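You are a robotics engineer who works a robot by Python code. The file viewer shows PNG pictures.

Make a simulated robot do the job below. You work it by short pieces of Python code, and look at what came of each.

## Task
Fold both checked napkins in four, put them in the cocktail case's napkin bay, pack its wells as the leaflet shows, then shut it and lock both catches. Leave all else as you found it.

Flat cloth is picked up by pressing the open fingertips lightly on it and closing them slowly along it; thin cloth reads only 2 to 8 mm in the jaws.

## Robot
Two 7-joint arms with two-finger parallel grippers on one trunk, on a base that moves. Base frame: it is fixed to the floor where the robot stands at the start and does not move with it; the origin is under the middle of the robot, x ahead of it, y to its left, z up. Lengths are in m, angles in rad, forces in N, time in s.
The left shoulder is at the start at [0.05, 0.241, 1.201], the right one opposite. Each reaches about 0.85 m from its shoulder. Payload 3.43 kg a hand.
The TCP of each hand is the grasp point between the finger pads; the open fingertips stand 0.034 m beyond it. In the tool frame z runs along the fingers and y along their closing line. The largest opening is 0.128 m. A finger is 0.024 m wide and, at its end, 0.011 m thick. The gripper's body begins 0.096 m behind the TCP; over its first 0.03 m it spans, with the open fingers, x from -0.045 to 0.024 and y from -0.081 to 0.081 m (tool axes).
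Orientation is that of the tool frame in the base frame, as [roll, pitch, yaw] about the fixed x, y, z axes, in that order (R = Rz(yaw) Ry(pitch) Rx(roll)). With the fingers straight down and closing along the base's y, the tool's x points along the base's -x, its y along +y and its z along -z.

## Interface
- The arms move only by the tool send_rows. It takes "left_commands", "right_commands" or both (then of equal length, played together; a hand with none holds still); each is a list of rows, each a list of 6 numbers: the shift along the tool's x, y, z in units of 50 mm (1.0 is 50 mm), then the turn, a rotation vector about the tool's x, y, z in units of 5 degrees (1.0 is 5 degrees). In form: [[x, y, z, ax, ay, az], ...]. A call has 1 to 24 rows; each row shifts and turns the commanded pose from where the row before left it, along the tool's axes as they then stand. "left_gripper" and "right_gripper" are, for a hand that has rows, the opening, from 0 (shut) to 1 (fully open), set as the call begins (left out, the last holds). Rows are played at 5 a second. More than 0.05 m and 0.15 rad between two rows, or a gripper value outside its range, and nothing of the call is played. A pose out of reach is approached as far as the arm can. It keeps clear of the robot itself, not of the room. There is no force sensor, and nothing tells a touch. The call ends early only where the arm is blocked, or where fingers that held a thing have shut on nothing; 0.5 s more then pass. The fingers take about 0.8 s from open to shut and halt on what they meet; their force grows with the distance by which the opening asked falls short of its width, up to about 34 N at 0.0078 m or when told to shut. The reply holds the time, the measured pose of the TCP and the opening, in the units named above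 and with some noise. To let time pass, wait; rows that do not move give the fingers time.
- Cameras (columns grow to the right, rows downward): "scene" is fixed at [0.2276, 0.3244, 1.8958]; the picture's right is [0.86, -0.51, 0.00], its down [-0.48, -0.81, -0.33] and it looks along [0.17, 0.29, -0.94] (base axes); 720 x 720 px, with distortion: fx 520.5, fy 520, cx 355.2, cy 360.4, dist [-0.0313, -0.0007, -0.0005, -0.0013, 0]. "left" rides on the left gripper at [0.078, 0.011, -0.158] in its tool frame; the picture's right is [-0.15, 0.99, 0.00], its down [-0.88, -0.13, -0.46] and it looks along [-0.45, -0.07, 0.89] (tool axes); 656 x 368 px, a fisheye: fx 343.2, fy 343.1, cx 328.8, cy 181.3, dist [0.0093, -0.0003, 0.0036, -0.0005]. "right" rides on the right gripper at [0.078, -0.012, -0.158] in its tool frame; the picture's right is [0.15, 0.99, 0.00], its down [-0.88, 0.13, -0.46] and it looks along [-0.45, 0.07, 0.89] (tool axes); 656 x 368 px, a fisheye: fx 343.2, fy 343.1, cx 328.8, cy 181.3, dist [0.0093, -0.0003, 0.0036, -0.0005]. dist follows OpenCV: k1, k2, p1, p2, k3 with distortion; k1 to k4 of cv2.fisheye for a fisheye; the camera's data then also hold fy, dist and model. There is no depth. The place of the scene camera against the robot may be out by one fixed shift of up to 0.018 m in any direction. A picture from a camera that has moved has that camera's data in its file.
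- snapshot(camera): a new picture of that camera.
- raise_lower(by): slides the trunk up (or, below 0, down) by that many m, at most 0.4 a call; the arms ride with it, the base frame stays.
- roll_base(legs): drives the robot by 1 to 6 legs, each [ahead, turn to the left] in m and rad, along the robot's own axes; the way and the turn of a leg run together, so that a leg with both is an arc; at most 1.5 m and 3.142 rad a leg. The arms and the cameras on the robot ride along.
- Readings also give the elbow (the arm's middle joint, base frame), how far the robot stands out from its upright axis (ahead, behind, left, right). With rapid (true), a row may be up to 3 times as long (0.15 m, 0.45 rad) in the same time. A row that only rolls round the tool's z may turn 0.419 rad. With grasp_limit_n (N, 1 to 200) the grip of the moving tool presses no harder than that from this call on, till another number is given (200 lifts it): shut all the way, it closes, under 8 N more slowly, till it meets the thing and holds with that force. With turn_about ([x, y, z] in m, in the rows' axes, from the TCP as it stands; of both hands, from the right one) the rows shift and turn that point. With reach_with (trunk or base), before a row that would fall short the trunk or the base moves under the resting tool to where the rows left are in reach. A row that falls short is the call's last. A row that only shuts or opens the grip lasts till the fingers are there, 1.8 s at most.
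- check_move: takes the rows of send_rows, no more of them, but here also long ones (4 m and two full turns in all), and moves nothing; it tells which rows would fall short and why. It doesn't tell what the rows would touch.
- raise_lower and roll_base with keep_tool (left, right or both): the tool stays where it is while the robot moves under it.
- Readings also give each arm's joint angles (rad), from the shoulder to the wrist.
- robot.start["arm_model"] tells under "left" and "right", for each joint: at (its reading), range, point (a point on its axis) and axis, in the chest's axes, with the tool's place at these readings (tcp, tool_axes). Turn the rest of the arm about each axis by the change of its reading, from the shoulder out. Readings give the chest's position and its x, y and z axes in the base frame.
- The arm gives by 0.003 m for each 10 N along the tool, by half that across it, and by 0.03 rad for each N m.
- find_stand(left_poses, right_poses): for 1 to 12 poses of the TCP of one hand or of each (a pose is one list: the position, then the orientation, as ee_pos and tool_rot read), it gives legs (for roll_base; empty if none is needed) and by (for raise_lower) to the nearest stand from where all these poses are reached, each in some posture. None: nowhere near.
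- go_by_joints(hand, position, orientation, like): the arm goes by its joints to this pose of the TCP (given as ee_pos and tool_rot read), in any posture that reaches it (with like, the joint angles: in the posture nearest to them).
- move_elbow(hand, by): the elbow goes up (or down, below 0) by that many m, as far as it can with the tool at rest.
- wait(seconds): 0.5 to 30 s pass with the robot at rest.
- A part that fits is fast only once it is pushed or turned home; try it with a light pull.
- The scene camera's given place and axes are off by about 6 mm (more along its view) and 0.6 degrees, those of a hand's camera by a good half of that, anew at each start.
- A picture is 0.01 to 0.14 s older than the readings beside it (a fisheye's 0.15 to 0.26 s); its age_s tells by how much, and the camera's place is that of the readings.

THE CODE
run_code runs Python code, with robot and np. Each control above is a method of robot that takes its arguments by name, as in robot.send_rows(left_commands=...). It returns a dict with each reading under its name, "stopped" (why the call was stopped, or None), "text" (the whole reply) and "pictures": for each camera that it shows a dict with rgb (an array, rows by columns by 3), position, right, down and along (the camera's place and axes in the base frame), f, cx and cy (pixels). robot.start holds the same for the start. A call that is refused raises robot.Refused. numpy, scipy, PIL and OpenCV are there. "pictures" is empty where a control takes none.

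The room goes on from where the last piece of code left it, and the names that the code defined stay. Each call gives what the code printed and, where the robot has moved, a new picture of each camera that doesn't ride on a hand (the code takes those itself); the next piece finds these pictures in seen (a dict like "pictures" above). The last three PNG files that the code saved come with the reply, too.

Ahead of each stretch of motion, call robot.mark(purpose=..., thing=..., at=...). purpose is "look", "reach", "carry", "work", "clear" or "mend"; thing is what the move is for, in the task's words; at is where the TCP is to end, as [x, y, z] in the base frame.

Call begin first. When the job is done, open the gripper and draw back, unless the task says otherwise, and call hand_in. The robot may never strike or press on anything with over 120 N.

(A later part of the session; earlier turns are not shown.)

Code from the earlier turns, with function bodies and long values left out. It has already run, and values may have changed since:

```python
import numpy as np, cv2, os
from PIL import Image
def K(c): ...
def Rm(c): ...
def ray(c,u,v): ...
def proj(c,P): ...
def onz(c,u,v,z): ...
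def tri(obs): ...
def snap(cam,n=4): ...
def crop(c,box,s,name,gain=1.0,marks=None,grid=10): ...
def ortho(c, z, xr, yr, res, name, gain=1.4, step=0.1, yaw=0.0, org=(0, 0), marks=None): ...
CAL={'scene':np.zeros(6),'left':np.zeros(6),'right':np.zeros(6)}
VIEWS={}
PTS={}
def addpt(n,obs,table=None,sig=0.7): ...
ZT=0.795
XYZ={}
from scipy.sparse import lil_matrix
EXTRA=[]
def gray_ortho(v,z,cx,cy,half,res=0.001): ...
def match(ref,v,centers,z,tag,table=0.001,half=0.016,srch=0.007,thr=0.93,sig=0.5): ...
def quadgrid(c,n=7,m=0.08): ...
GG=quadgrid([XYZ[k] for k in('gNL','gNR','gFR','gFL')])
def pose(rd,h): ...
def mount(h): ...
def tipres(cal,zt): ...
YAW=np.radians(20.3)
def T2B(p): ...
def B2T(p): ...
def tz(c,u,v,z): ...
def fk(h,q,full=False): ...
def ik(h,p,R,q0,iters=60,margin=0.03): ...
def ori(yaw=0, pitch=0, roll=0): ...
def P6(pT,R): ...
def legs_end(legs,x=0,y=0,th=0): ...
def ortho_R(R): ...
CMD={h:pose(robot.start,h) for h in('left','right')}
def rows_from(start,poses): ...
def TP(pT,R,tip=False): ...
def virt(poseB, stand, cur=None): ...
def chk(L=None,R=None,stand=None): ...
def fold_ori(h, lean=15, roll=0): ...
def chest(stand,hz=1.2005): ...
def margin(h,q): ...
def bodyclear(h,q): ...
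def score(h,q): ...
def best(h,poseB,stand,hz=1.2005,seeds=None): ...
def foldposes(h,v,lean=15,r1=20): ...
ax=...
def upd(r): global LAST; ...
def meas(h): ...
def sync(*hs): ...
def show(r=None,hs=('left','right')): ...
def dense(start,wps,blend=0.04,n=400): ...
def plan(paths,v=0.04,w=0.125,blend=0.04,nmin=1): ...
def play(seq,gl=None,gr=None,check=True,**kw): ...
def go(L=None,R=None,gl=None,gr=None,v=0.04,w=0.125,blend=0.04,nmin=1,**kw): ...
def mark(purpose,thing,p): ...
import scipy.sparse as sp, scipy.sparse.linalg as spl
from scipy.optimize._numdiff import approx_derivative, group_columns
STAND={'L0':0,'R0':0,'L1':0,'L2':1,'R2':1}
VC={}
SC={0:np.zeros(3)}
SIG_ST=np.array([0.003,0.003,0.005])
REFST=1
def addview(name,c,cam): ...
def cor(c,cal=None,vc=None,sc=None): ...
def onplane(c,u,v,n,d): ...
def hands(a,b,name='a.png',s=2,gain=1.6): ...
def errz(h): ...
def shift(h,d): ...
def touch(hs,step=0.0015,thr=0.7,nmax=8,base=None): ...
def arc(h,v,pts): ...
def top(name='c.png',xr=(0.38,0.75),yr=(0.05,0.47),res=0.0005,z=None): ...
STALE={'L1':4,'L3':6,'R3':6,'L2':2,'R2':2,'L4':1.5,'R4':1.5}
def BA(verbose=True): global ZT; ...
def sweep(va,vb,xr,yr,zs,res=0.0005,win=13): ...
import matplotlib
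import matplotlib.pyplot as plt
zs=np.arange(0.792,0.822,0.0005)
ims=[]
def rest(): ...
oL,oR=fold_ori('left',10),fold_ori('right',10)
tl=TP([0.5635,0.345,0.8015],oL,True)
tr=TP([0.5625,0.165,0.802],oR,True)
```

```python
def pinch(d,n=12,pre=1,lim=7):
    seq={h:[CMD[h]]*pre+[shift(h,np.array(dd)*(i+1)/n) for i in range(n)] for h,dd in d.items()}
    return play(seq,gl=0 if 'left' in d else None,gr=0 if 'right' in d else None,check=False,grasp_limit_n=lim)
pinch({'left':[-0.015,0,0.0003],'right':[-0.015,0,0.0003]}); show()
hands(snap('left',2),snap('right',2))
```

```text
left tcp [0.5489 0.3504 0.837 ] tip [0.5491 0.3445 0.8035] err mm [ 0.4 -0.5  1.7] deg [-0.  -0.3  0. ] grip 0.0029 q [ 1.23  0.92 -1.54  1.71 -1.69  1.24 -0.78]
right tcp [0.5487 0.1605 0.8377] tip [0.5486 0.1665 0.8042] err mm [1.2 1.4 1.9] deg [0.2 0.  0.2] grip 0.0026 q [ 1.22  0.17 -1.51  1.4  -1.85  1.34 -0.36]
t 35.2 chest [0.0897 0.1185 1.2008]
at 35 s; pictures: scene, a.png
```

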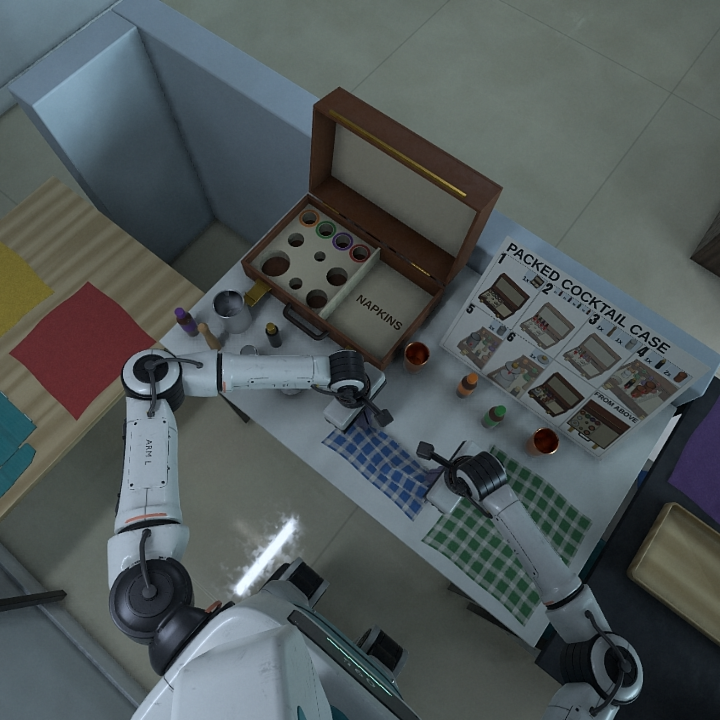

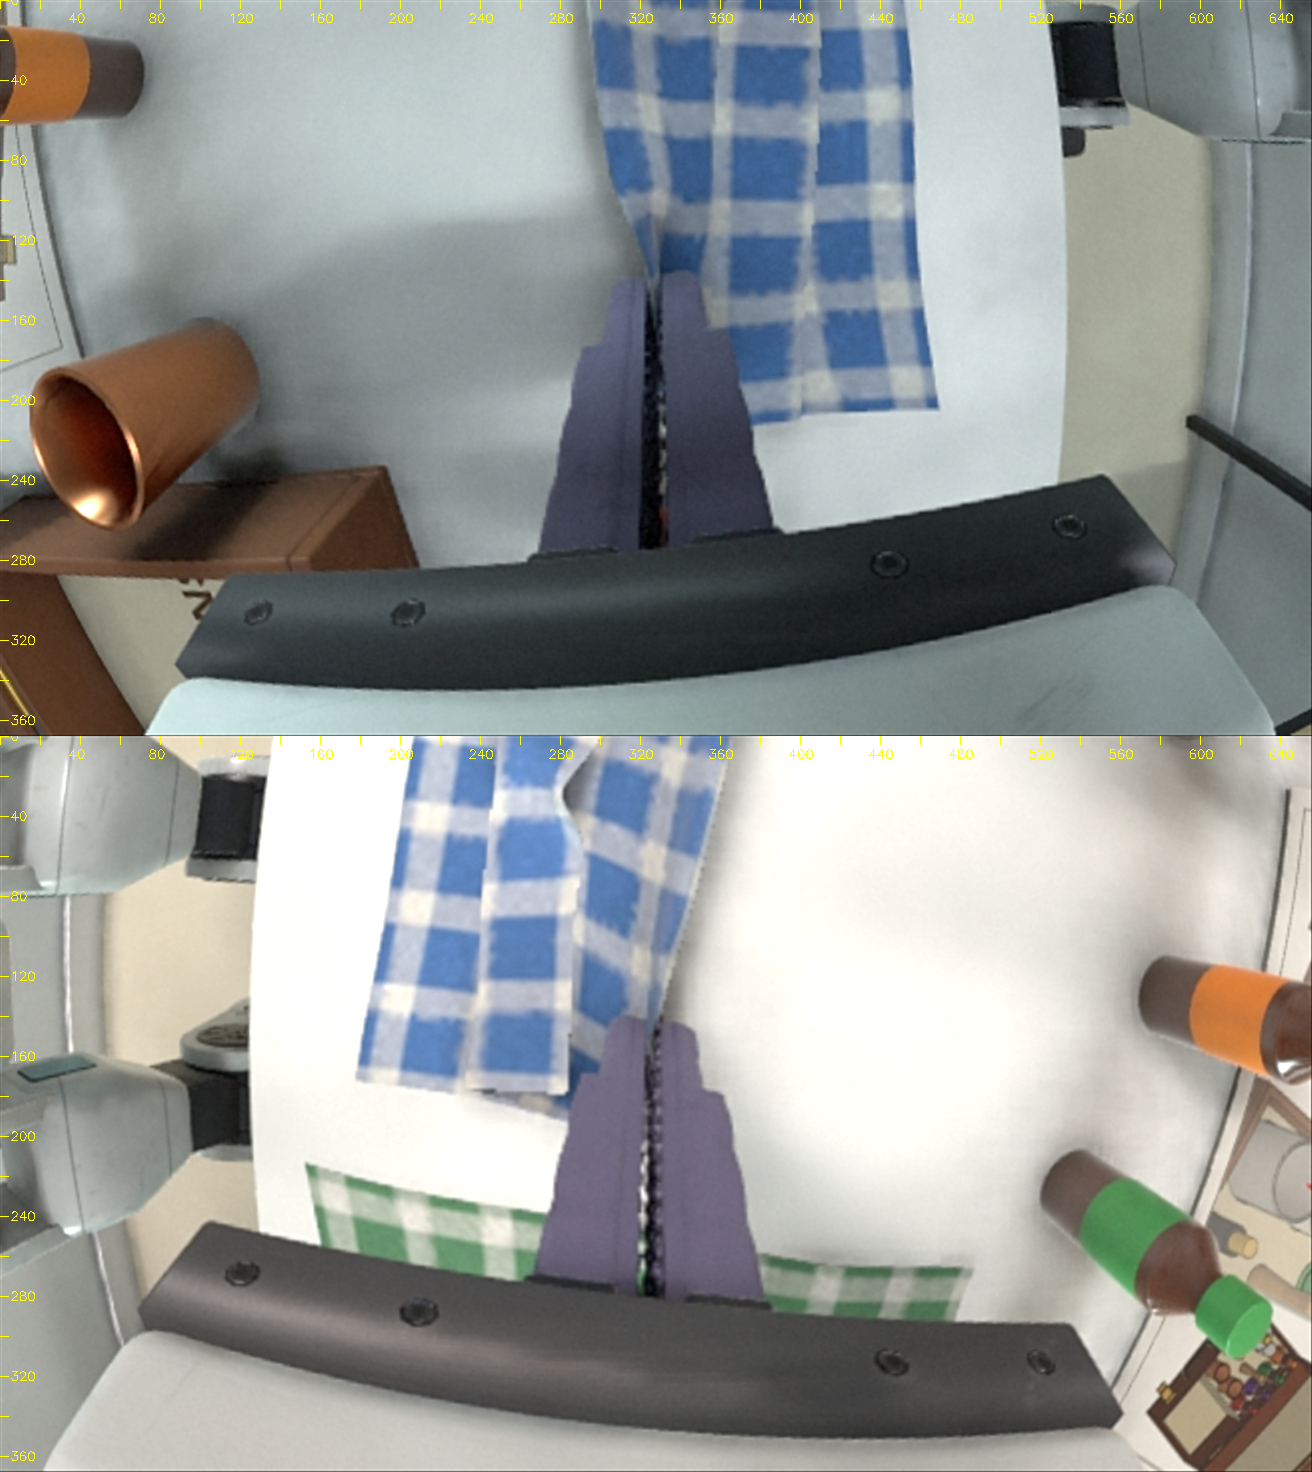

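```python
def both(pts,vl,vr,lean=10): return [TP([u,vl,z],fold_ori('left',lean),True) for u,z in pts],[TP([u,vr,z],fold_ori('right',lean),True) for u,z in pts]
a,b=both([(0.54,0.83),(0.50,0.89),(0.452,0.93)],0.344,0.163)
mark('mend','blue checked napkin',a[-1])
go(a,b,v=0.018,gl=0,gr=0,grasp_limit_n=15); show()
rest()
hands(snap('left',2),snap('right',2))
```

```text
left tcp [0.4513 0.3501 0.9628] tip [0.4515 0.3442 0.9293] err mm [-0.7  0.2 -0.7] deg [-0.  -0.3  0. ] grip 0.0029 q [ 1.46  1.17 -1.46  2.2  -1.51  1.45 -0.55]
right tcp [0.4528 0.1572 0.9634] tip [0.4528 0.1632 0.9299] err mm [ 0.8  0.1 -0.1] deg [0.3 0.  0.2] grip 0.0024 q [ 1.38  0.25 -1.39  1.88 -1.71  1.58  0.02]
t 38.0 chest [0.09   0.1188 1.1972]
at 40 s; pictures: scene, a.png
```

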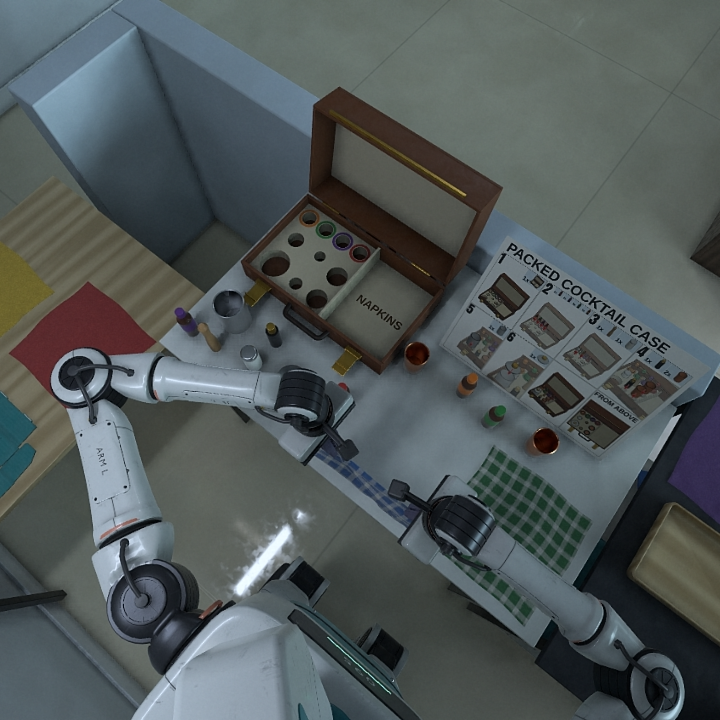

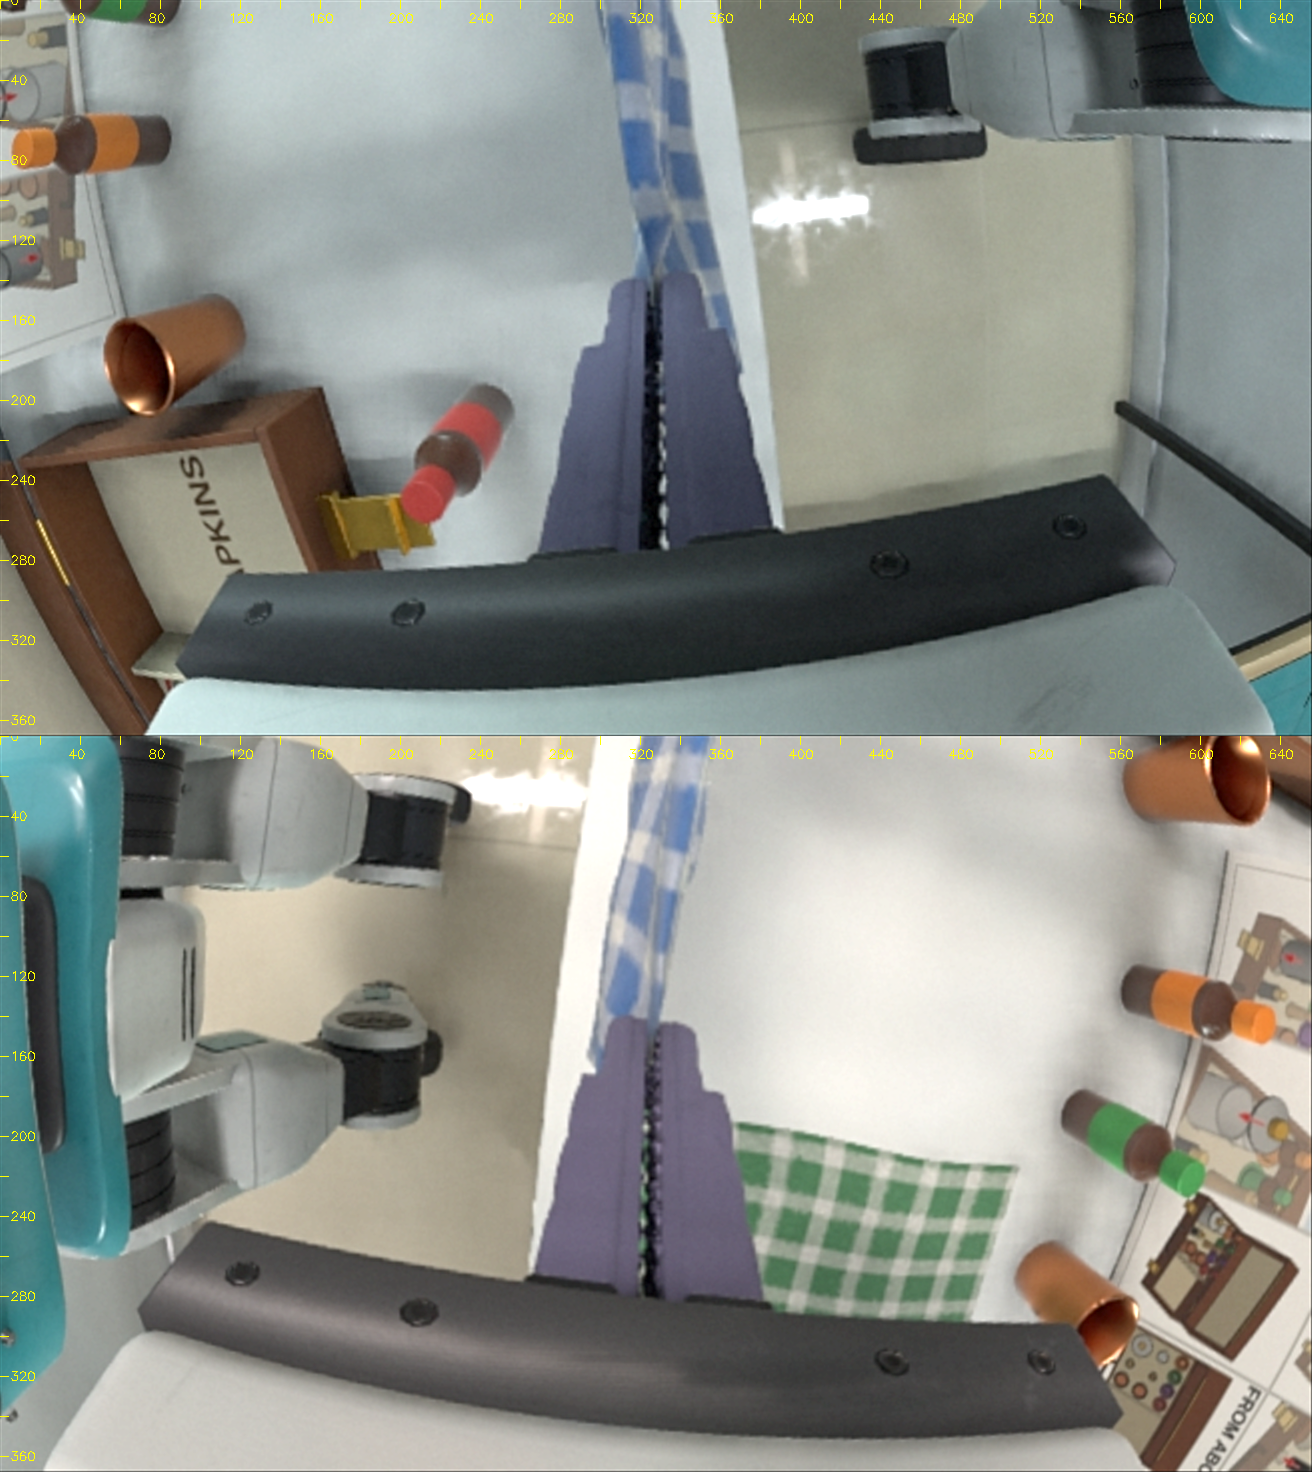

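```python
S=addview('S',snap('scene',8),'scene')
crop(S,(305,425,435,545),10,'a.png',1.5)
a=snap('left',4); b=snap('right',4)
Image.fromarray(np.hstack([crop(a,(280,0,390,200),6,None,1.5),crop(b,(270,0,380,200),6,None,1.1)])).save('b.png')
print(proj(cor('S'),[T2B([0.452,v,z]) for v in(0.3,0.2) for z in(0.93,0.8)]))
```

```text
[[351.5098 462.8933]
 [351.5034 472.2075]
 [394.6585 497.8786]
 [389.6468 503.2998]]
at 40 s; pictures: a.png, b.png
```

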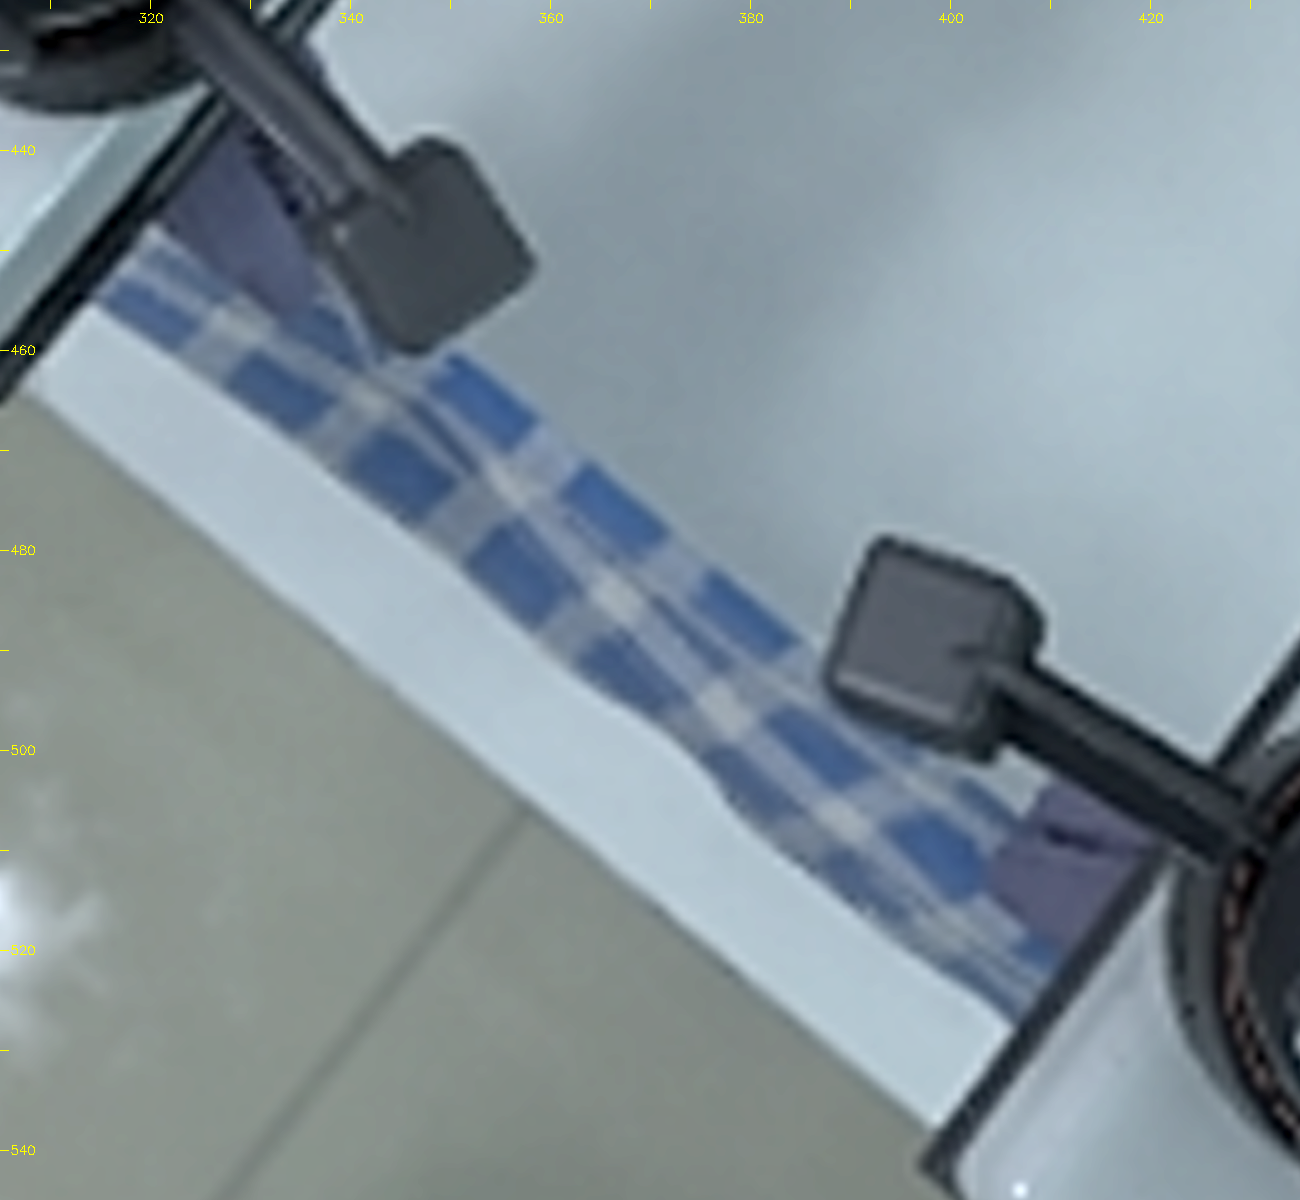

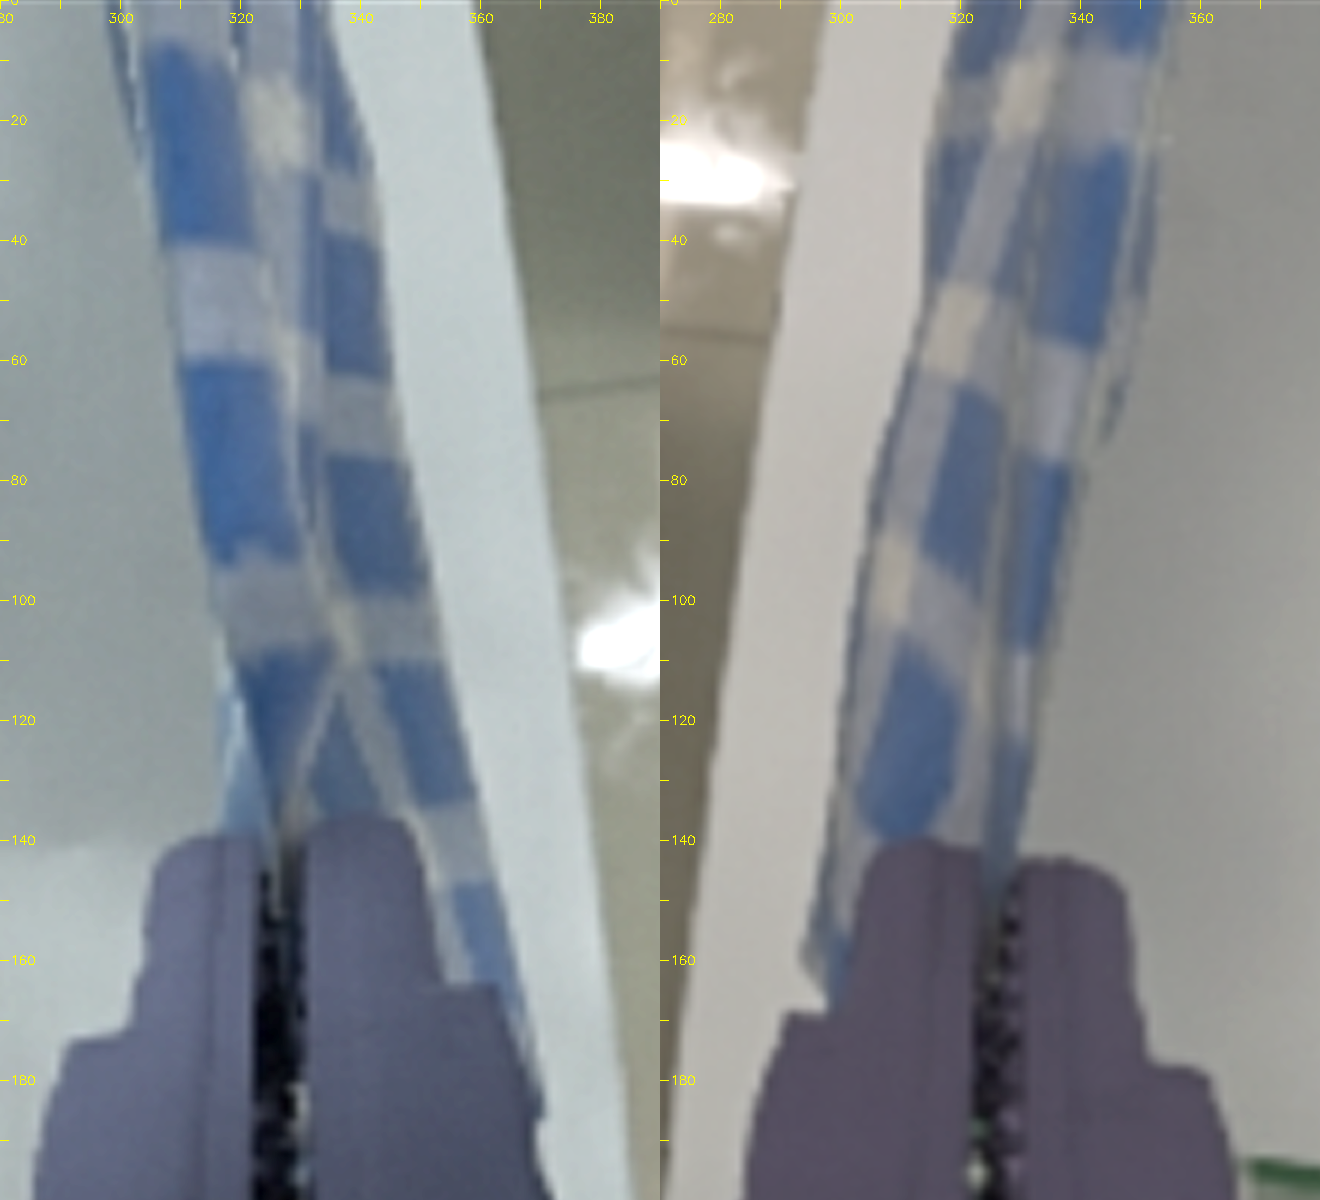

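```python
a,b=both([(0.458,0.90),(0.515,0.852),(0.572,0.807)],0.343,0.162)
mark('work','blue checked napkin',a[-1])
go(a,b,v=0.014); show()
hands(snap('left',2),snap('right',2)); top()
```

```text
left tcp [0.5713 0.3489 0.8407] tip [0.5713 0.3429 0.8072] err mm [-0.7 -0.   0.2] deg [-0.1  0.  -0.1] grip 0.0029 q [ 1.26  0.86 -1.53  1.62 -1.65  1.26 -0.83]
right tcp [0.572  0.1564 0.8397] tip [0.5719 0.1625 0.8062] err mm [-0.   0.3 -0.8] deg [0.3 0.  0.2] grip 0.0024 q [ 1.24  0.16 -1.5   1.31 -1.82  1.34 -0.44]
t 42.9 chest [0.09   0.1188 1.1973]
at 43 s; pictures: scene, a.png, c.png
```

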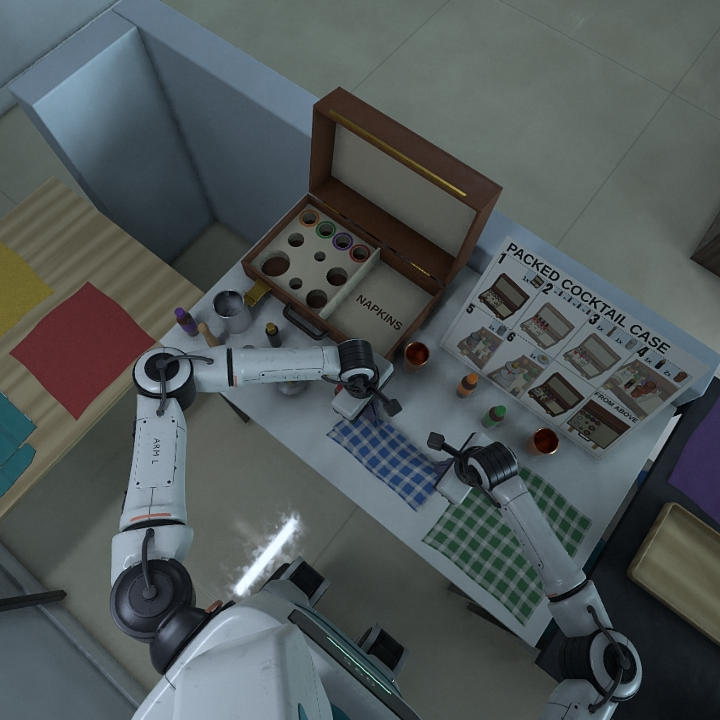

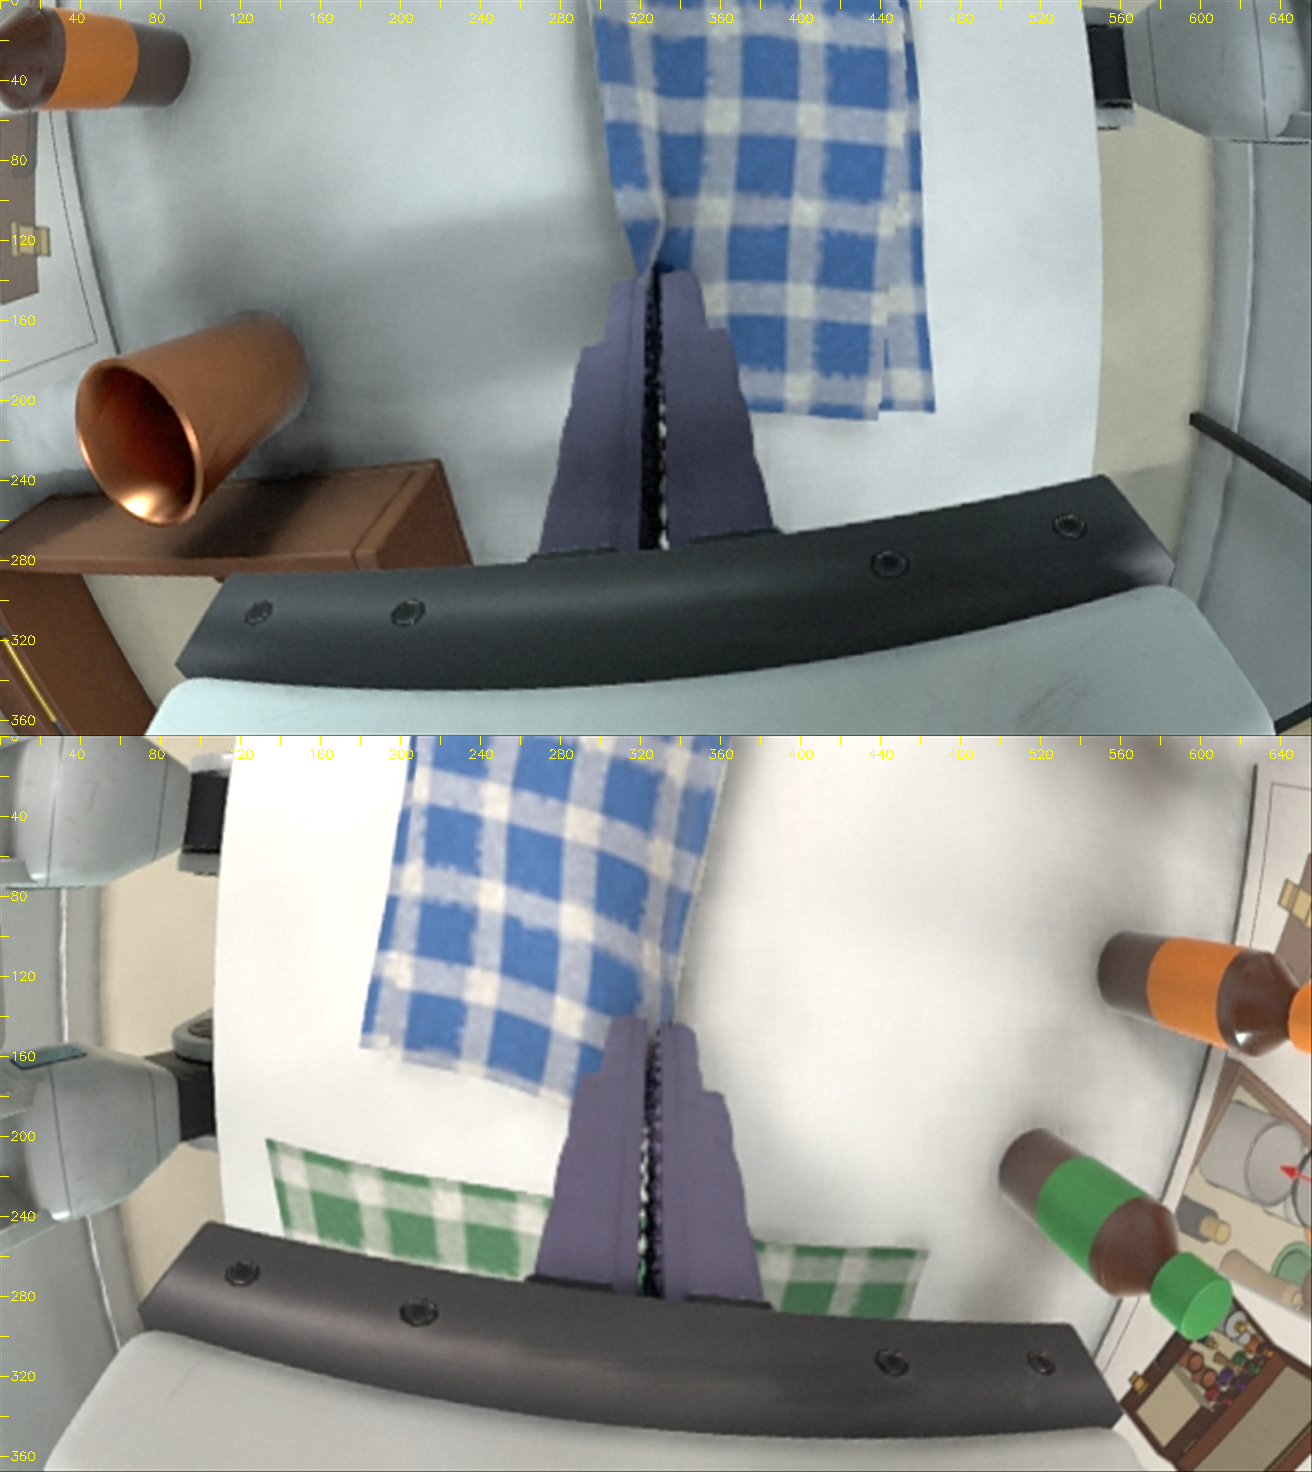

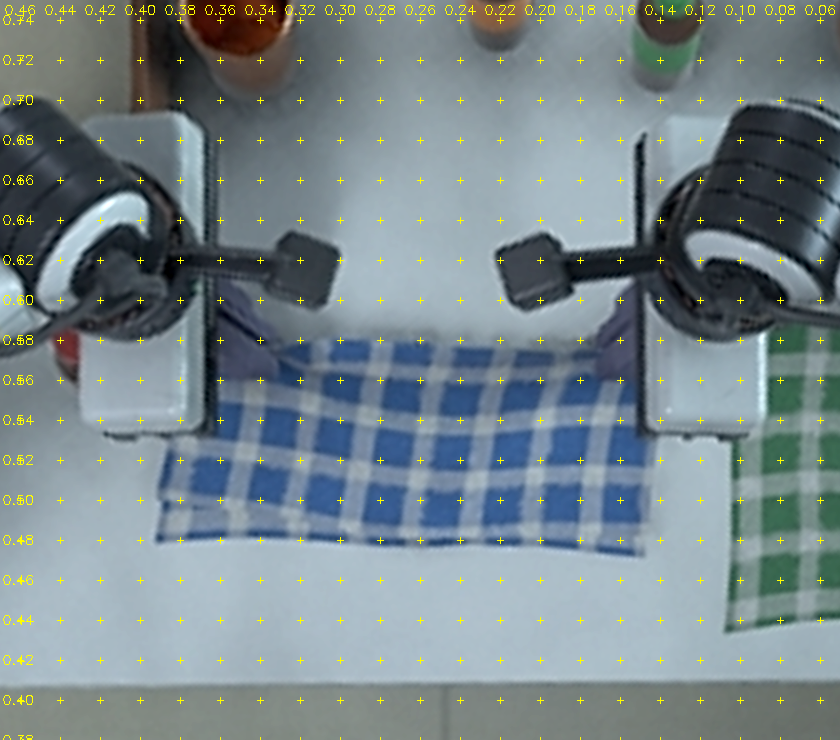

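```python
a,b=both([(0.578,0.806),(0.586,0.806)],0.343,0.162)
mark('clear','blue checked napkin',TP([0.586,0.343,0.9],oL,True))
seq=plan({'left':a,'right':b},v=0.005)
play(seq,gl=0.04,gr=0.04)
a,b=both([(0.588,0.84),(0.585,0.90)],0.343,0.162)
b[-1]=TP([0.585,0.13,0.90],oR,True); a[-1]=TP([0.585,0.32,0.90],oL,True)
go(a,b,v=0.03); show()
hands(snap('left',2),snap('right',2)); top()
```

```text
left tcp [0.5847 0.3259 0.9335] tip [0.5847 0.3199 0.9   ] err mm [-0.3 -0.   0. ] deg [-0.1 -0.1 -0.1] grip 0.0398 q [ 1.43  0.82 -1.48  1.64 -1.55  1.44 -0.76]
right tcp [0.5848 0.1235 0.9329] tip [0.5846 0.1294 0.8994] err mm [-0.2 -0.6 -0.6] deg [0.1 0.2 0.1] grip 0.0396 q [ 1.38  0.25 -1.4   1.4  -1.7   1.5  -0.44]
t 45.8 chest [0.09   0.1186 1.1994]
at 46 s; pictures: scene, a.png, c.png
```

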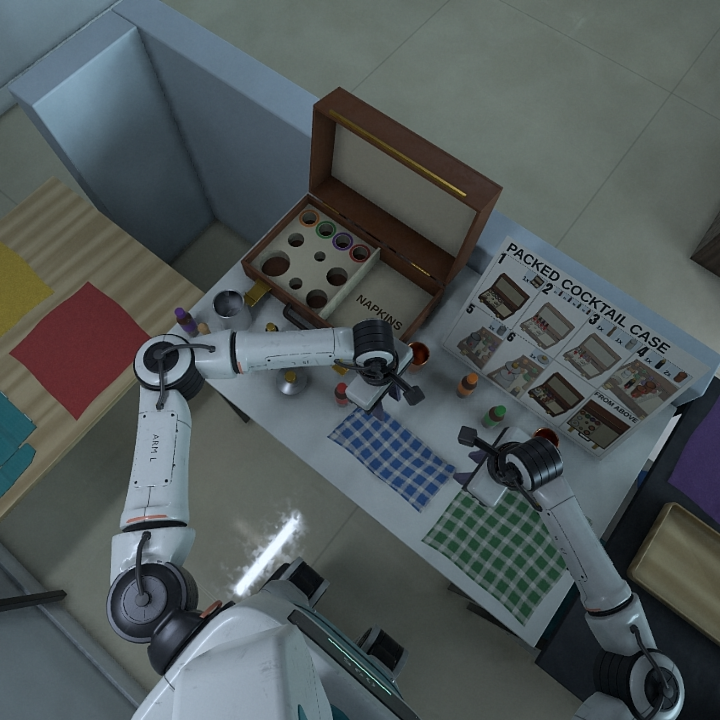

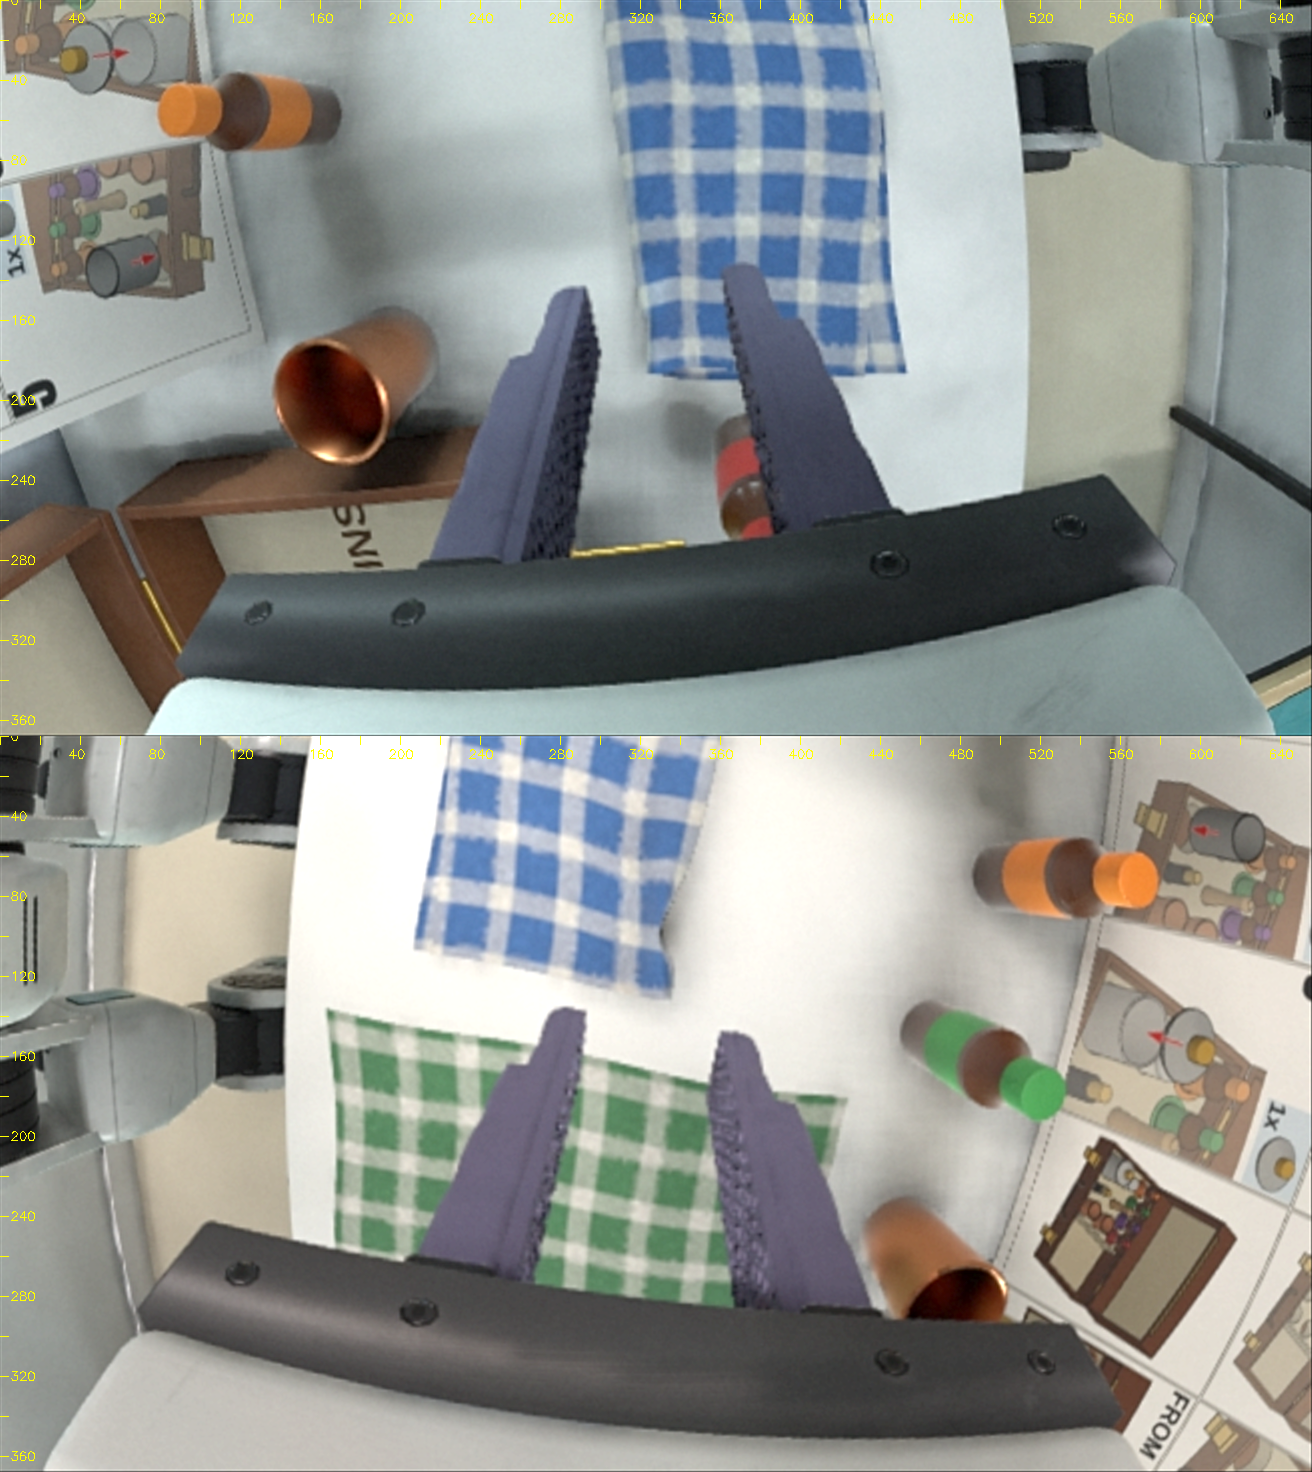

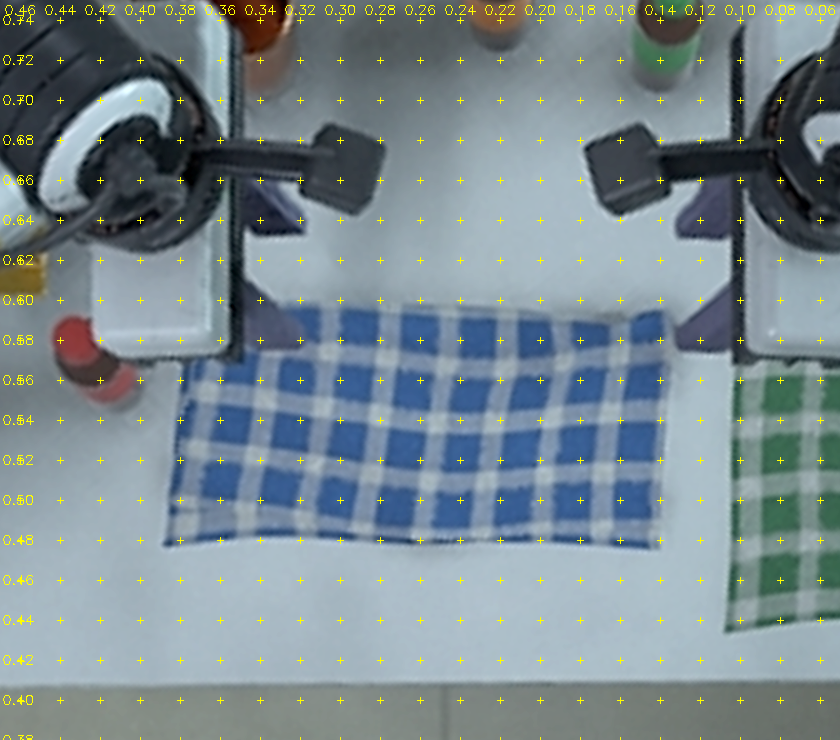

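```python
raw=ortho(cor('S0'),ZT+0.001,(0.40,0.72),(-0.17,0.12),0.0005,None,yaw=YAW,gain=1,step=0).astype(int)
g=(raw[...,2]<raw[...,1]*1.0-3)|(raw[...,0]<70)
ortho(cor('S0'),ZT+0.001,(0.40,0.72),(-0.17,0.12),0.0003,'b.png',yaw=YAW,step=0.02)
GL,GR=0.070,-0.113
a,b=both([(0.563,0.835)],GL,GR)
print(chk([TP([0.57,0.12,0.89],oL,True)]+a,[TP([0.57,-0.07,0.89],oR,True)]+b)['text'])
```

```text
every row is in reach
at 46 s; pictures: scene, b.png
```

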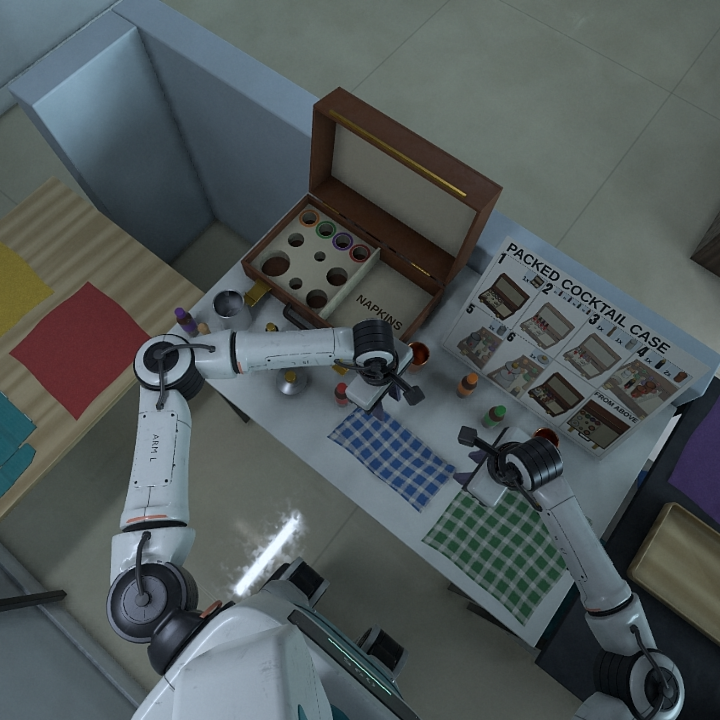

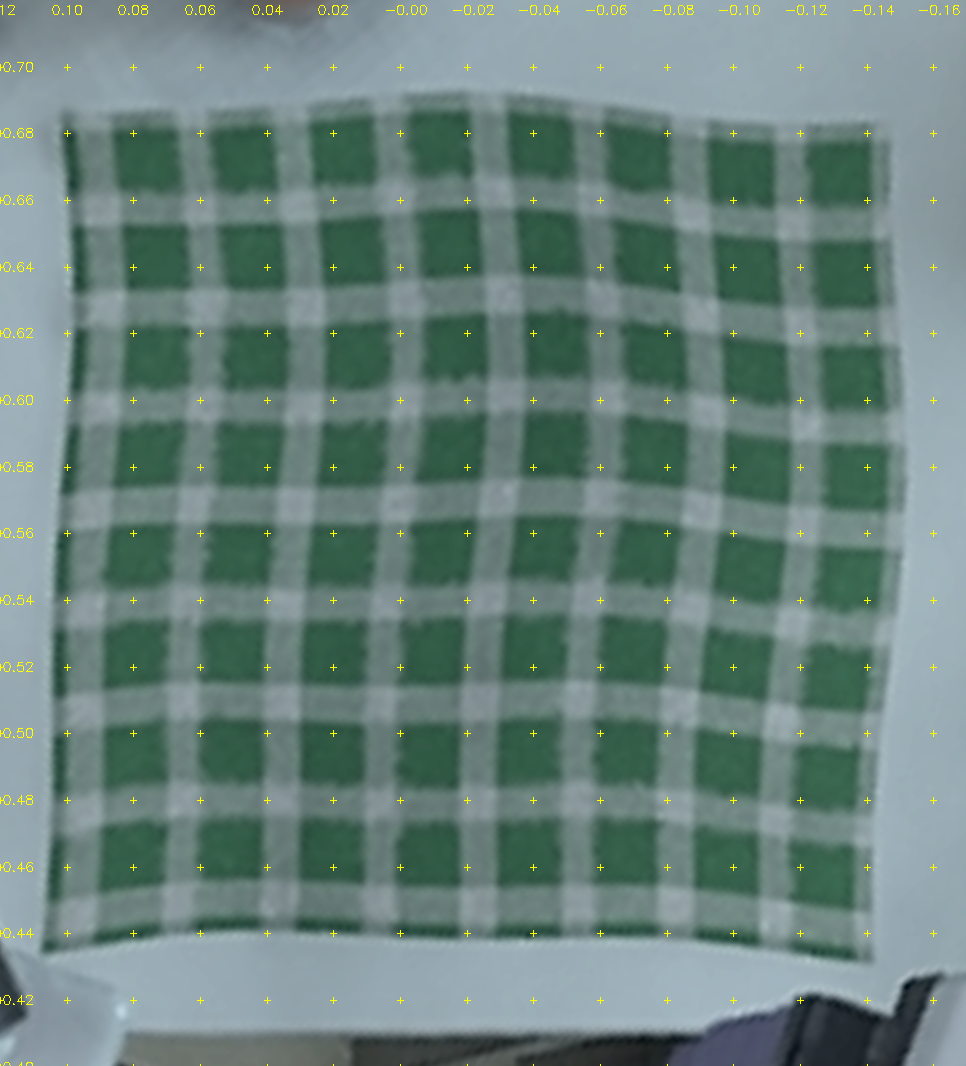

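```python
GL,GR=0.069,-0.115
tl=TP([0.563,GL,0.8015],oL,True); tr=TP([0.5585,GR,0.802],oR,True)
mark('reach','green checked napkin',tl)
go([TP([0.57,0.11,0.89],oL,True),TP([0.563,GL,0.85],oL,True),TP([0.563,GL,0.812],oL,True)],[TP([0.57,-0.075,0.89],oR,True),TP([0.5585,GR,0.85],oR,True),TP([0.5585,GR,0.812],oR,True)],v=0.035)
go(tl,tr,v=0.004); show()
if 0.7<errz('left')<3.5 and 0.7<errz('right')<3.5:
    mark('work','green checked napkin',tl)
    pinch({'left':[0,0,0],'right':[0,0,0]},n=12); show()
hands(snap('left',2),snap('right',2)); top(yr=(-0.2,0.22))
```

```text
left tcp [0.5625 0.0753 0.8364] tip [0.5625 0.0694 0.8029] err mm [-0.5  0.4  1.4] deg [-0.1 -0.1 -0.1] grip 0.0398 q [ 1.3   0.15 -1.62  1.33 -1.75  1.26 -0.38]
right tcp [ 0.5586 -0.1204  0.837 ] tip [ 0.5586 -0.1144  0.8035] err mm [0.1 0.5 1.5] deg [0.1 0.  0.2] grip 0.0396 q [ 1.14  0.9  -1.4   1.66 -1.72  1.31 -0.84]
t 49.9 chest [0.0897 0.1189 1.1999]
left tcp [0.562  0.0752 0.8363] tip [0.562  0.0693 0.8028] err mm [-1.   0.3  1.3] deg [ 0.1 -0.  -0.1] grip 0.0022 q [ 1.3   0.15 -1.62  1.33 -1.75  1.26 -0.38]
right tcp [ 0.5586 -0.1204  0.8371] tip [ 0.5587 -0.1144  0.8036] err mm [0.1 0.5 1.6] deg [ 0.2 -0.2  0.1] grip 0.0022 q [ 1.14  0.9  -1.4   1.66 -1.72  1.31 -0.84]
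t 55.3 chest [0.0896 0.1189 1.1998]
at 55 s; pictures: scene, a.png, c.png
```

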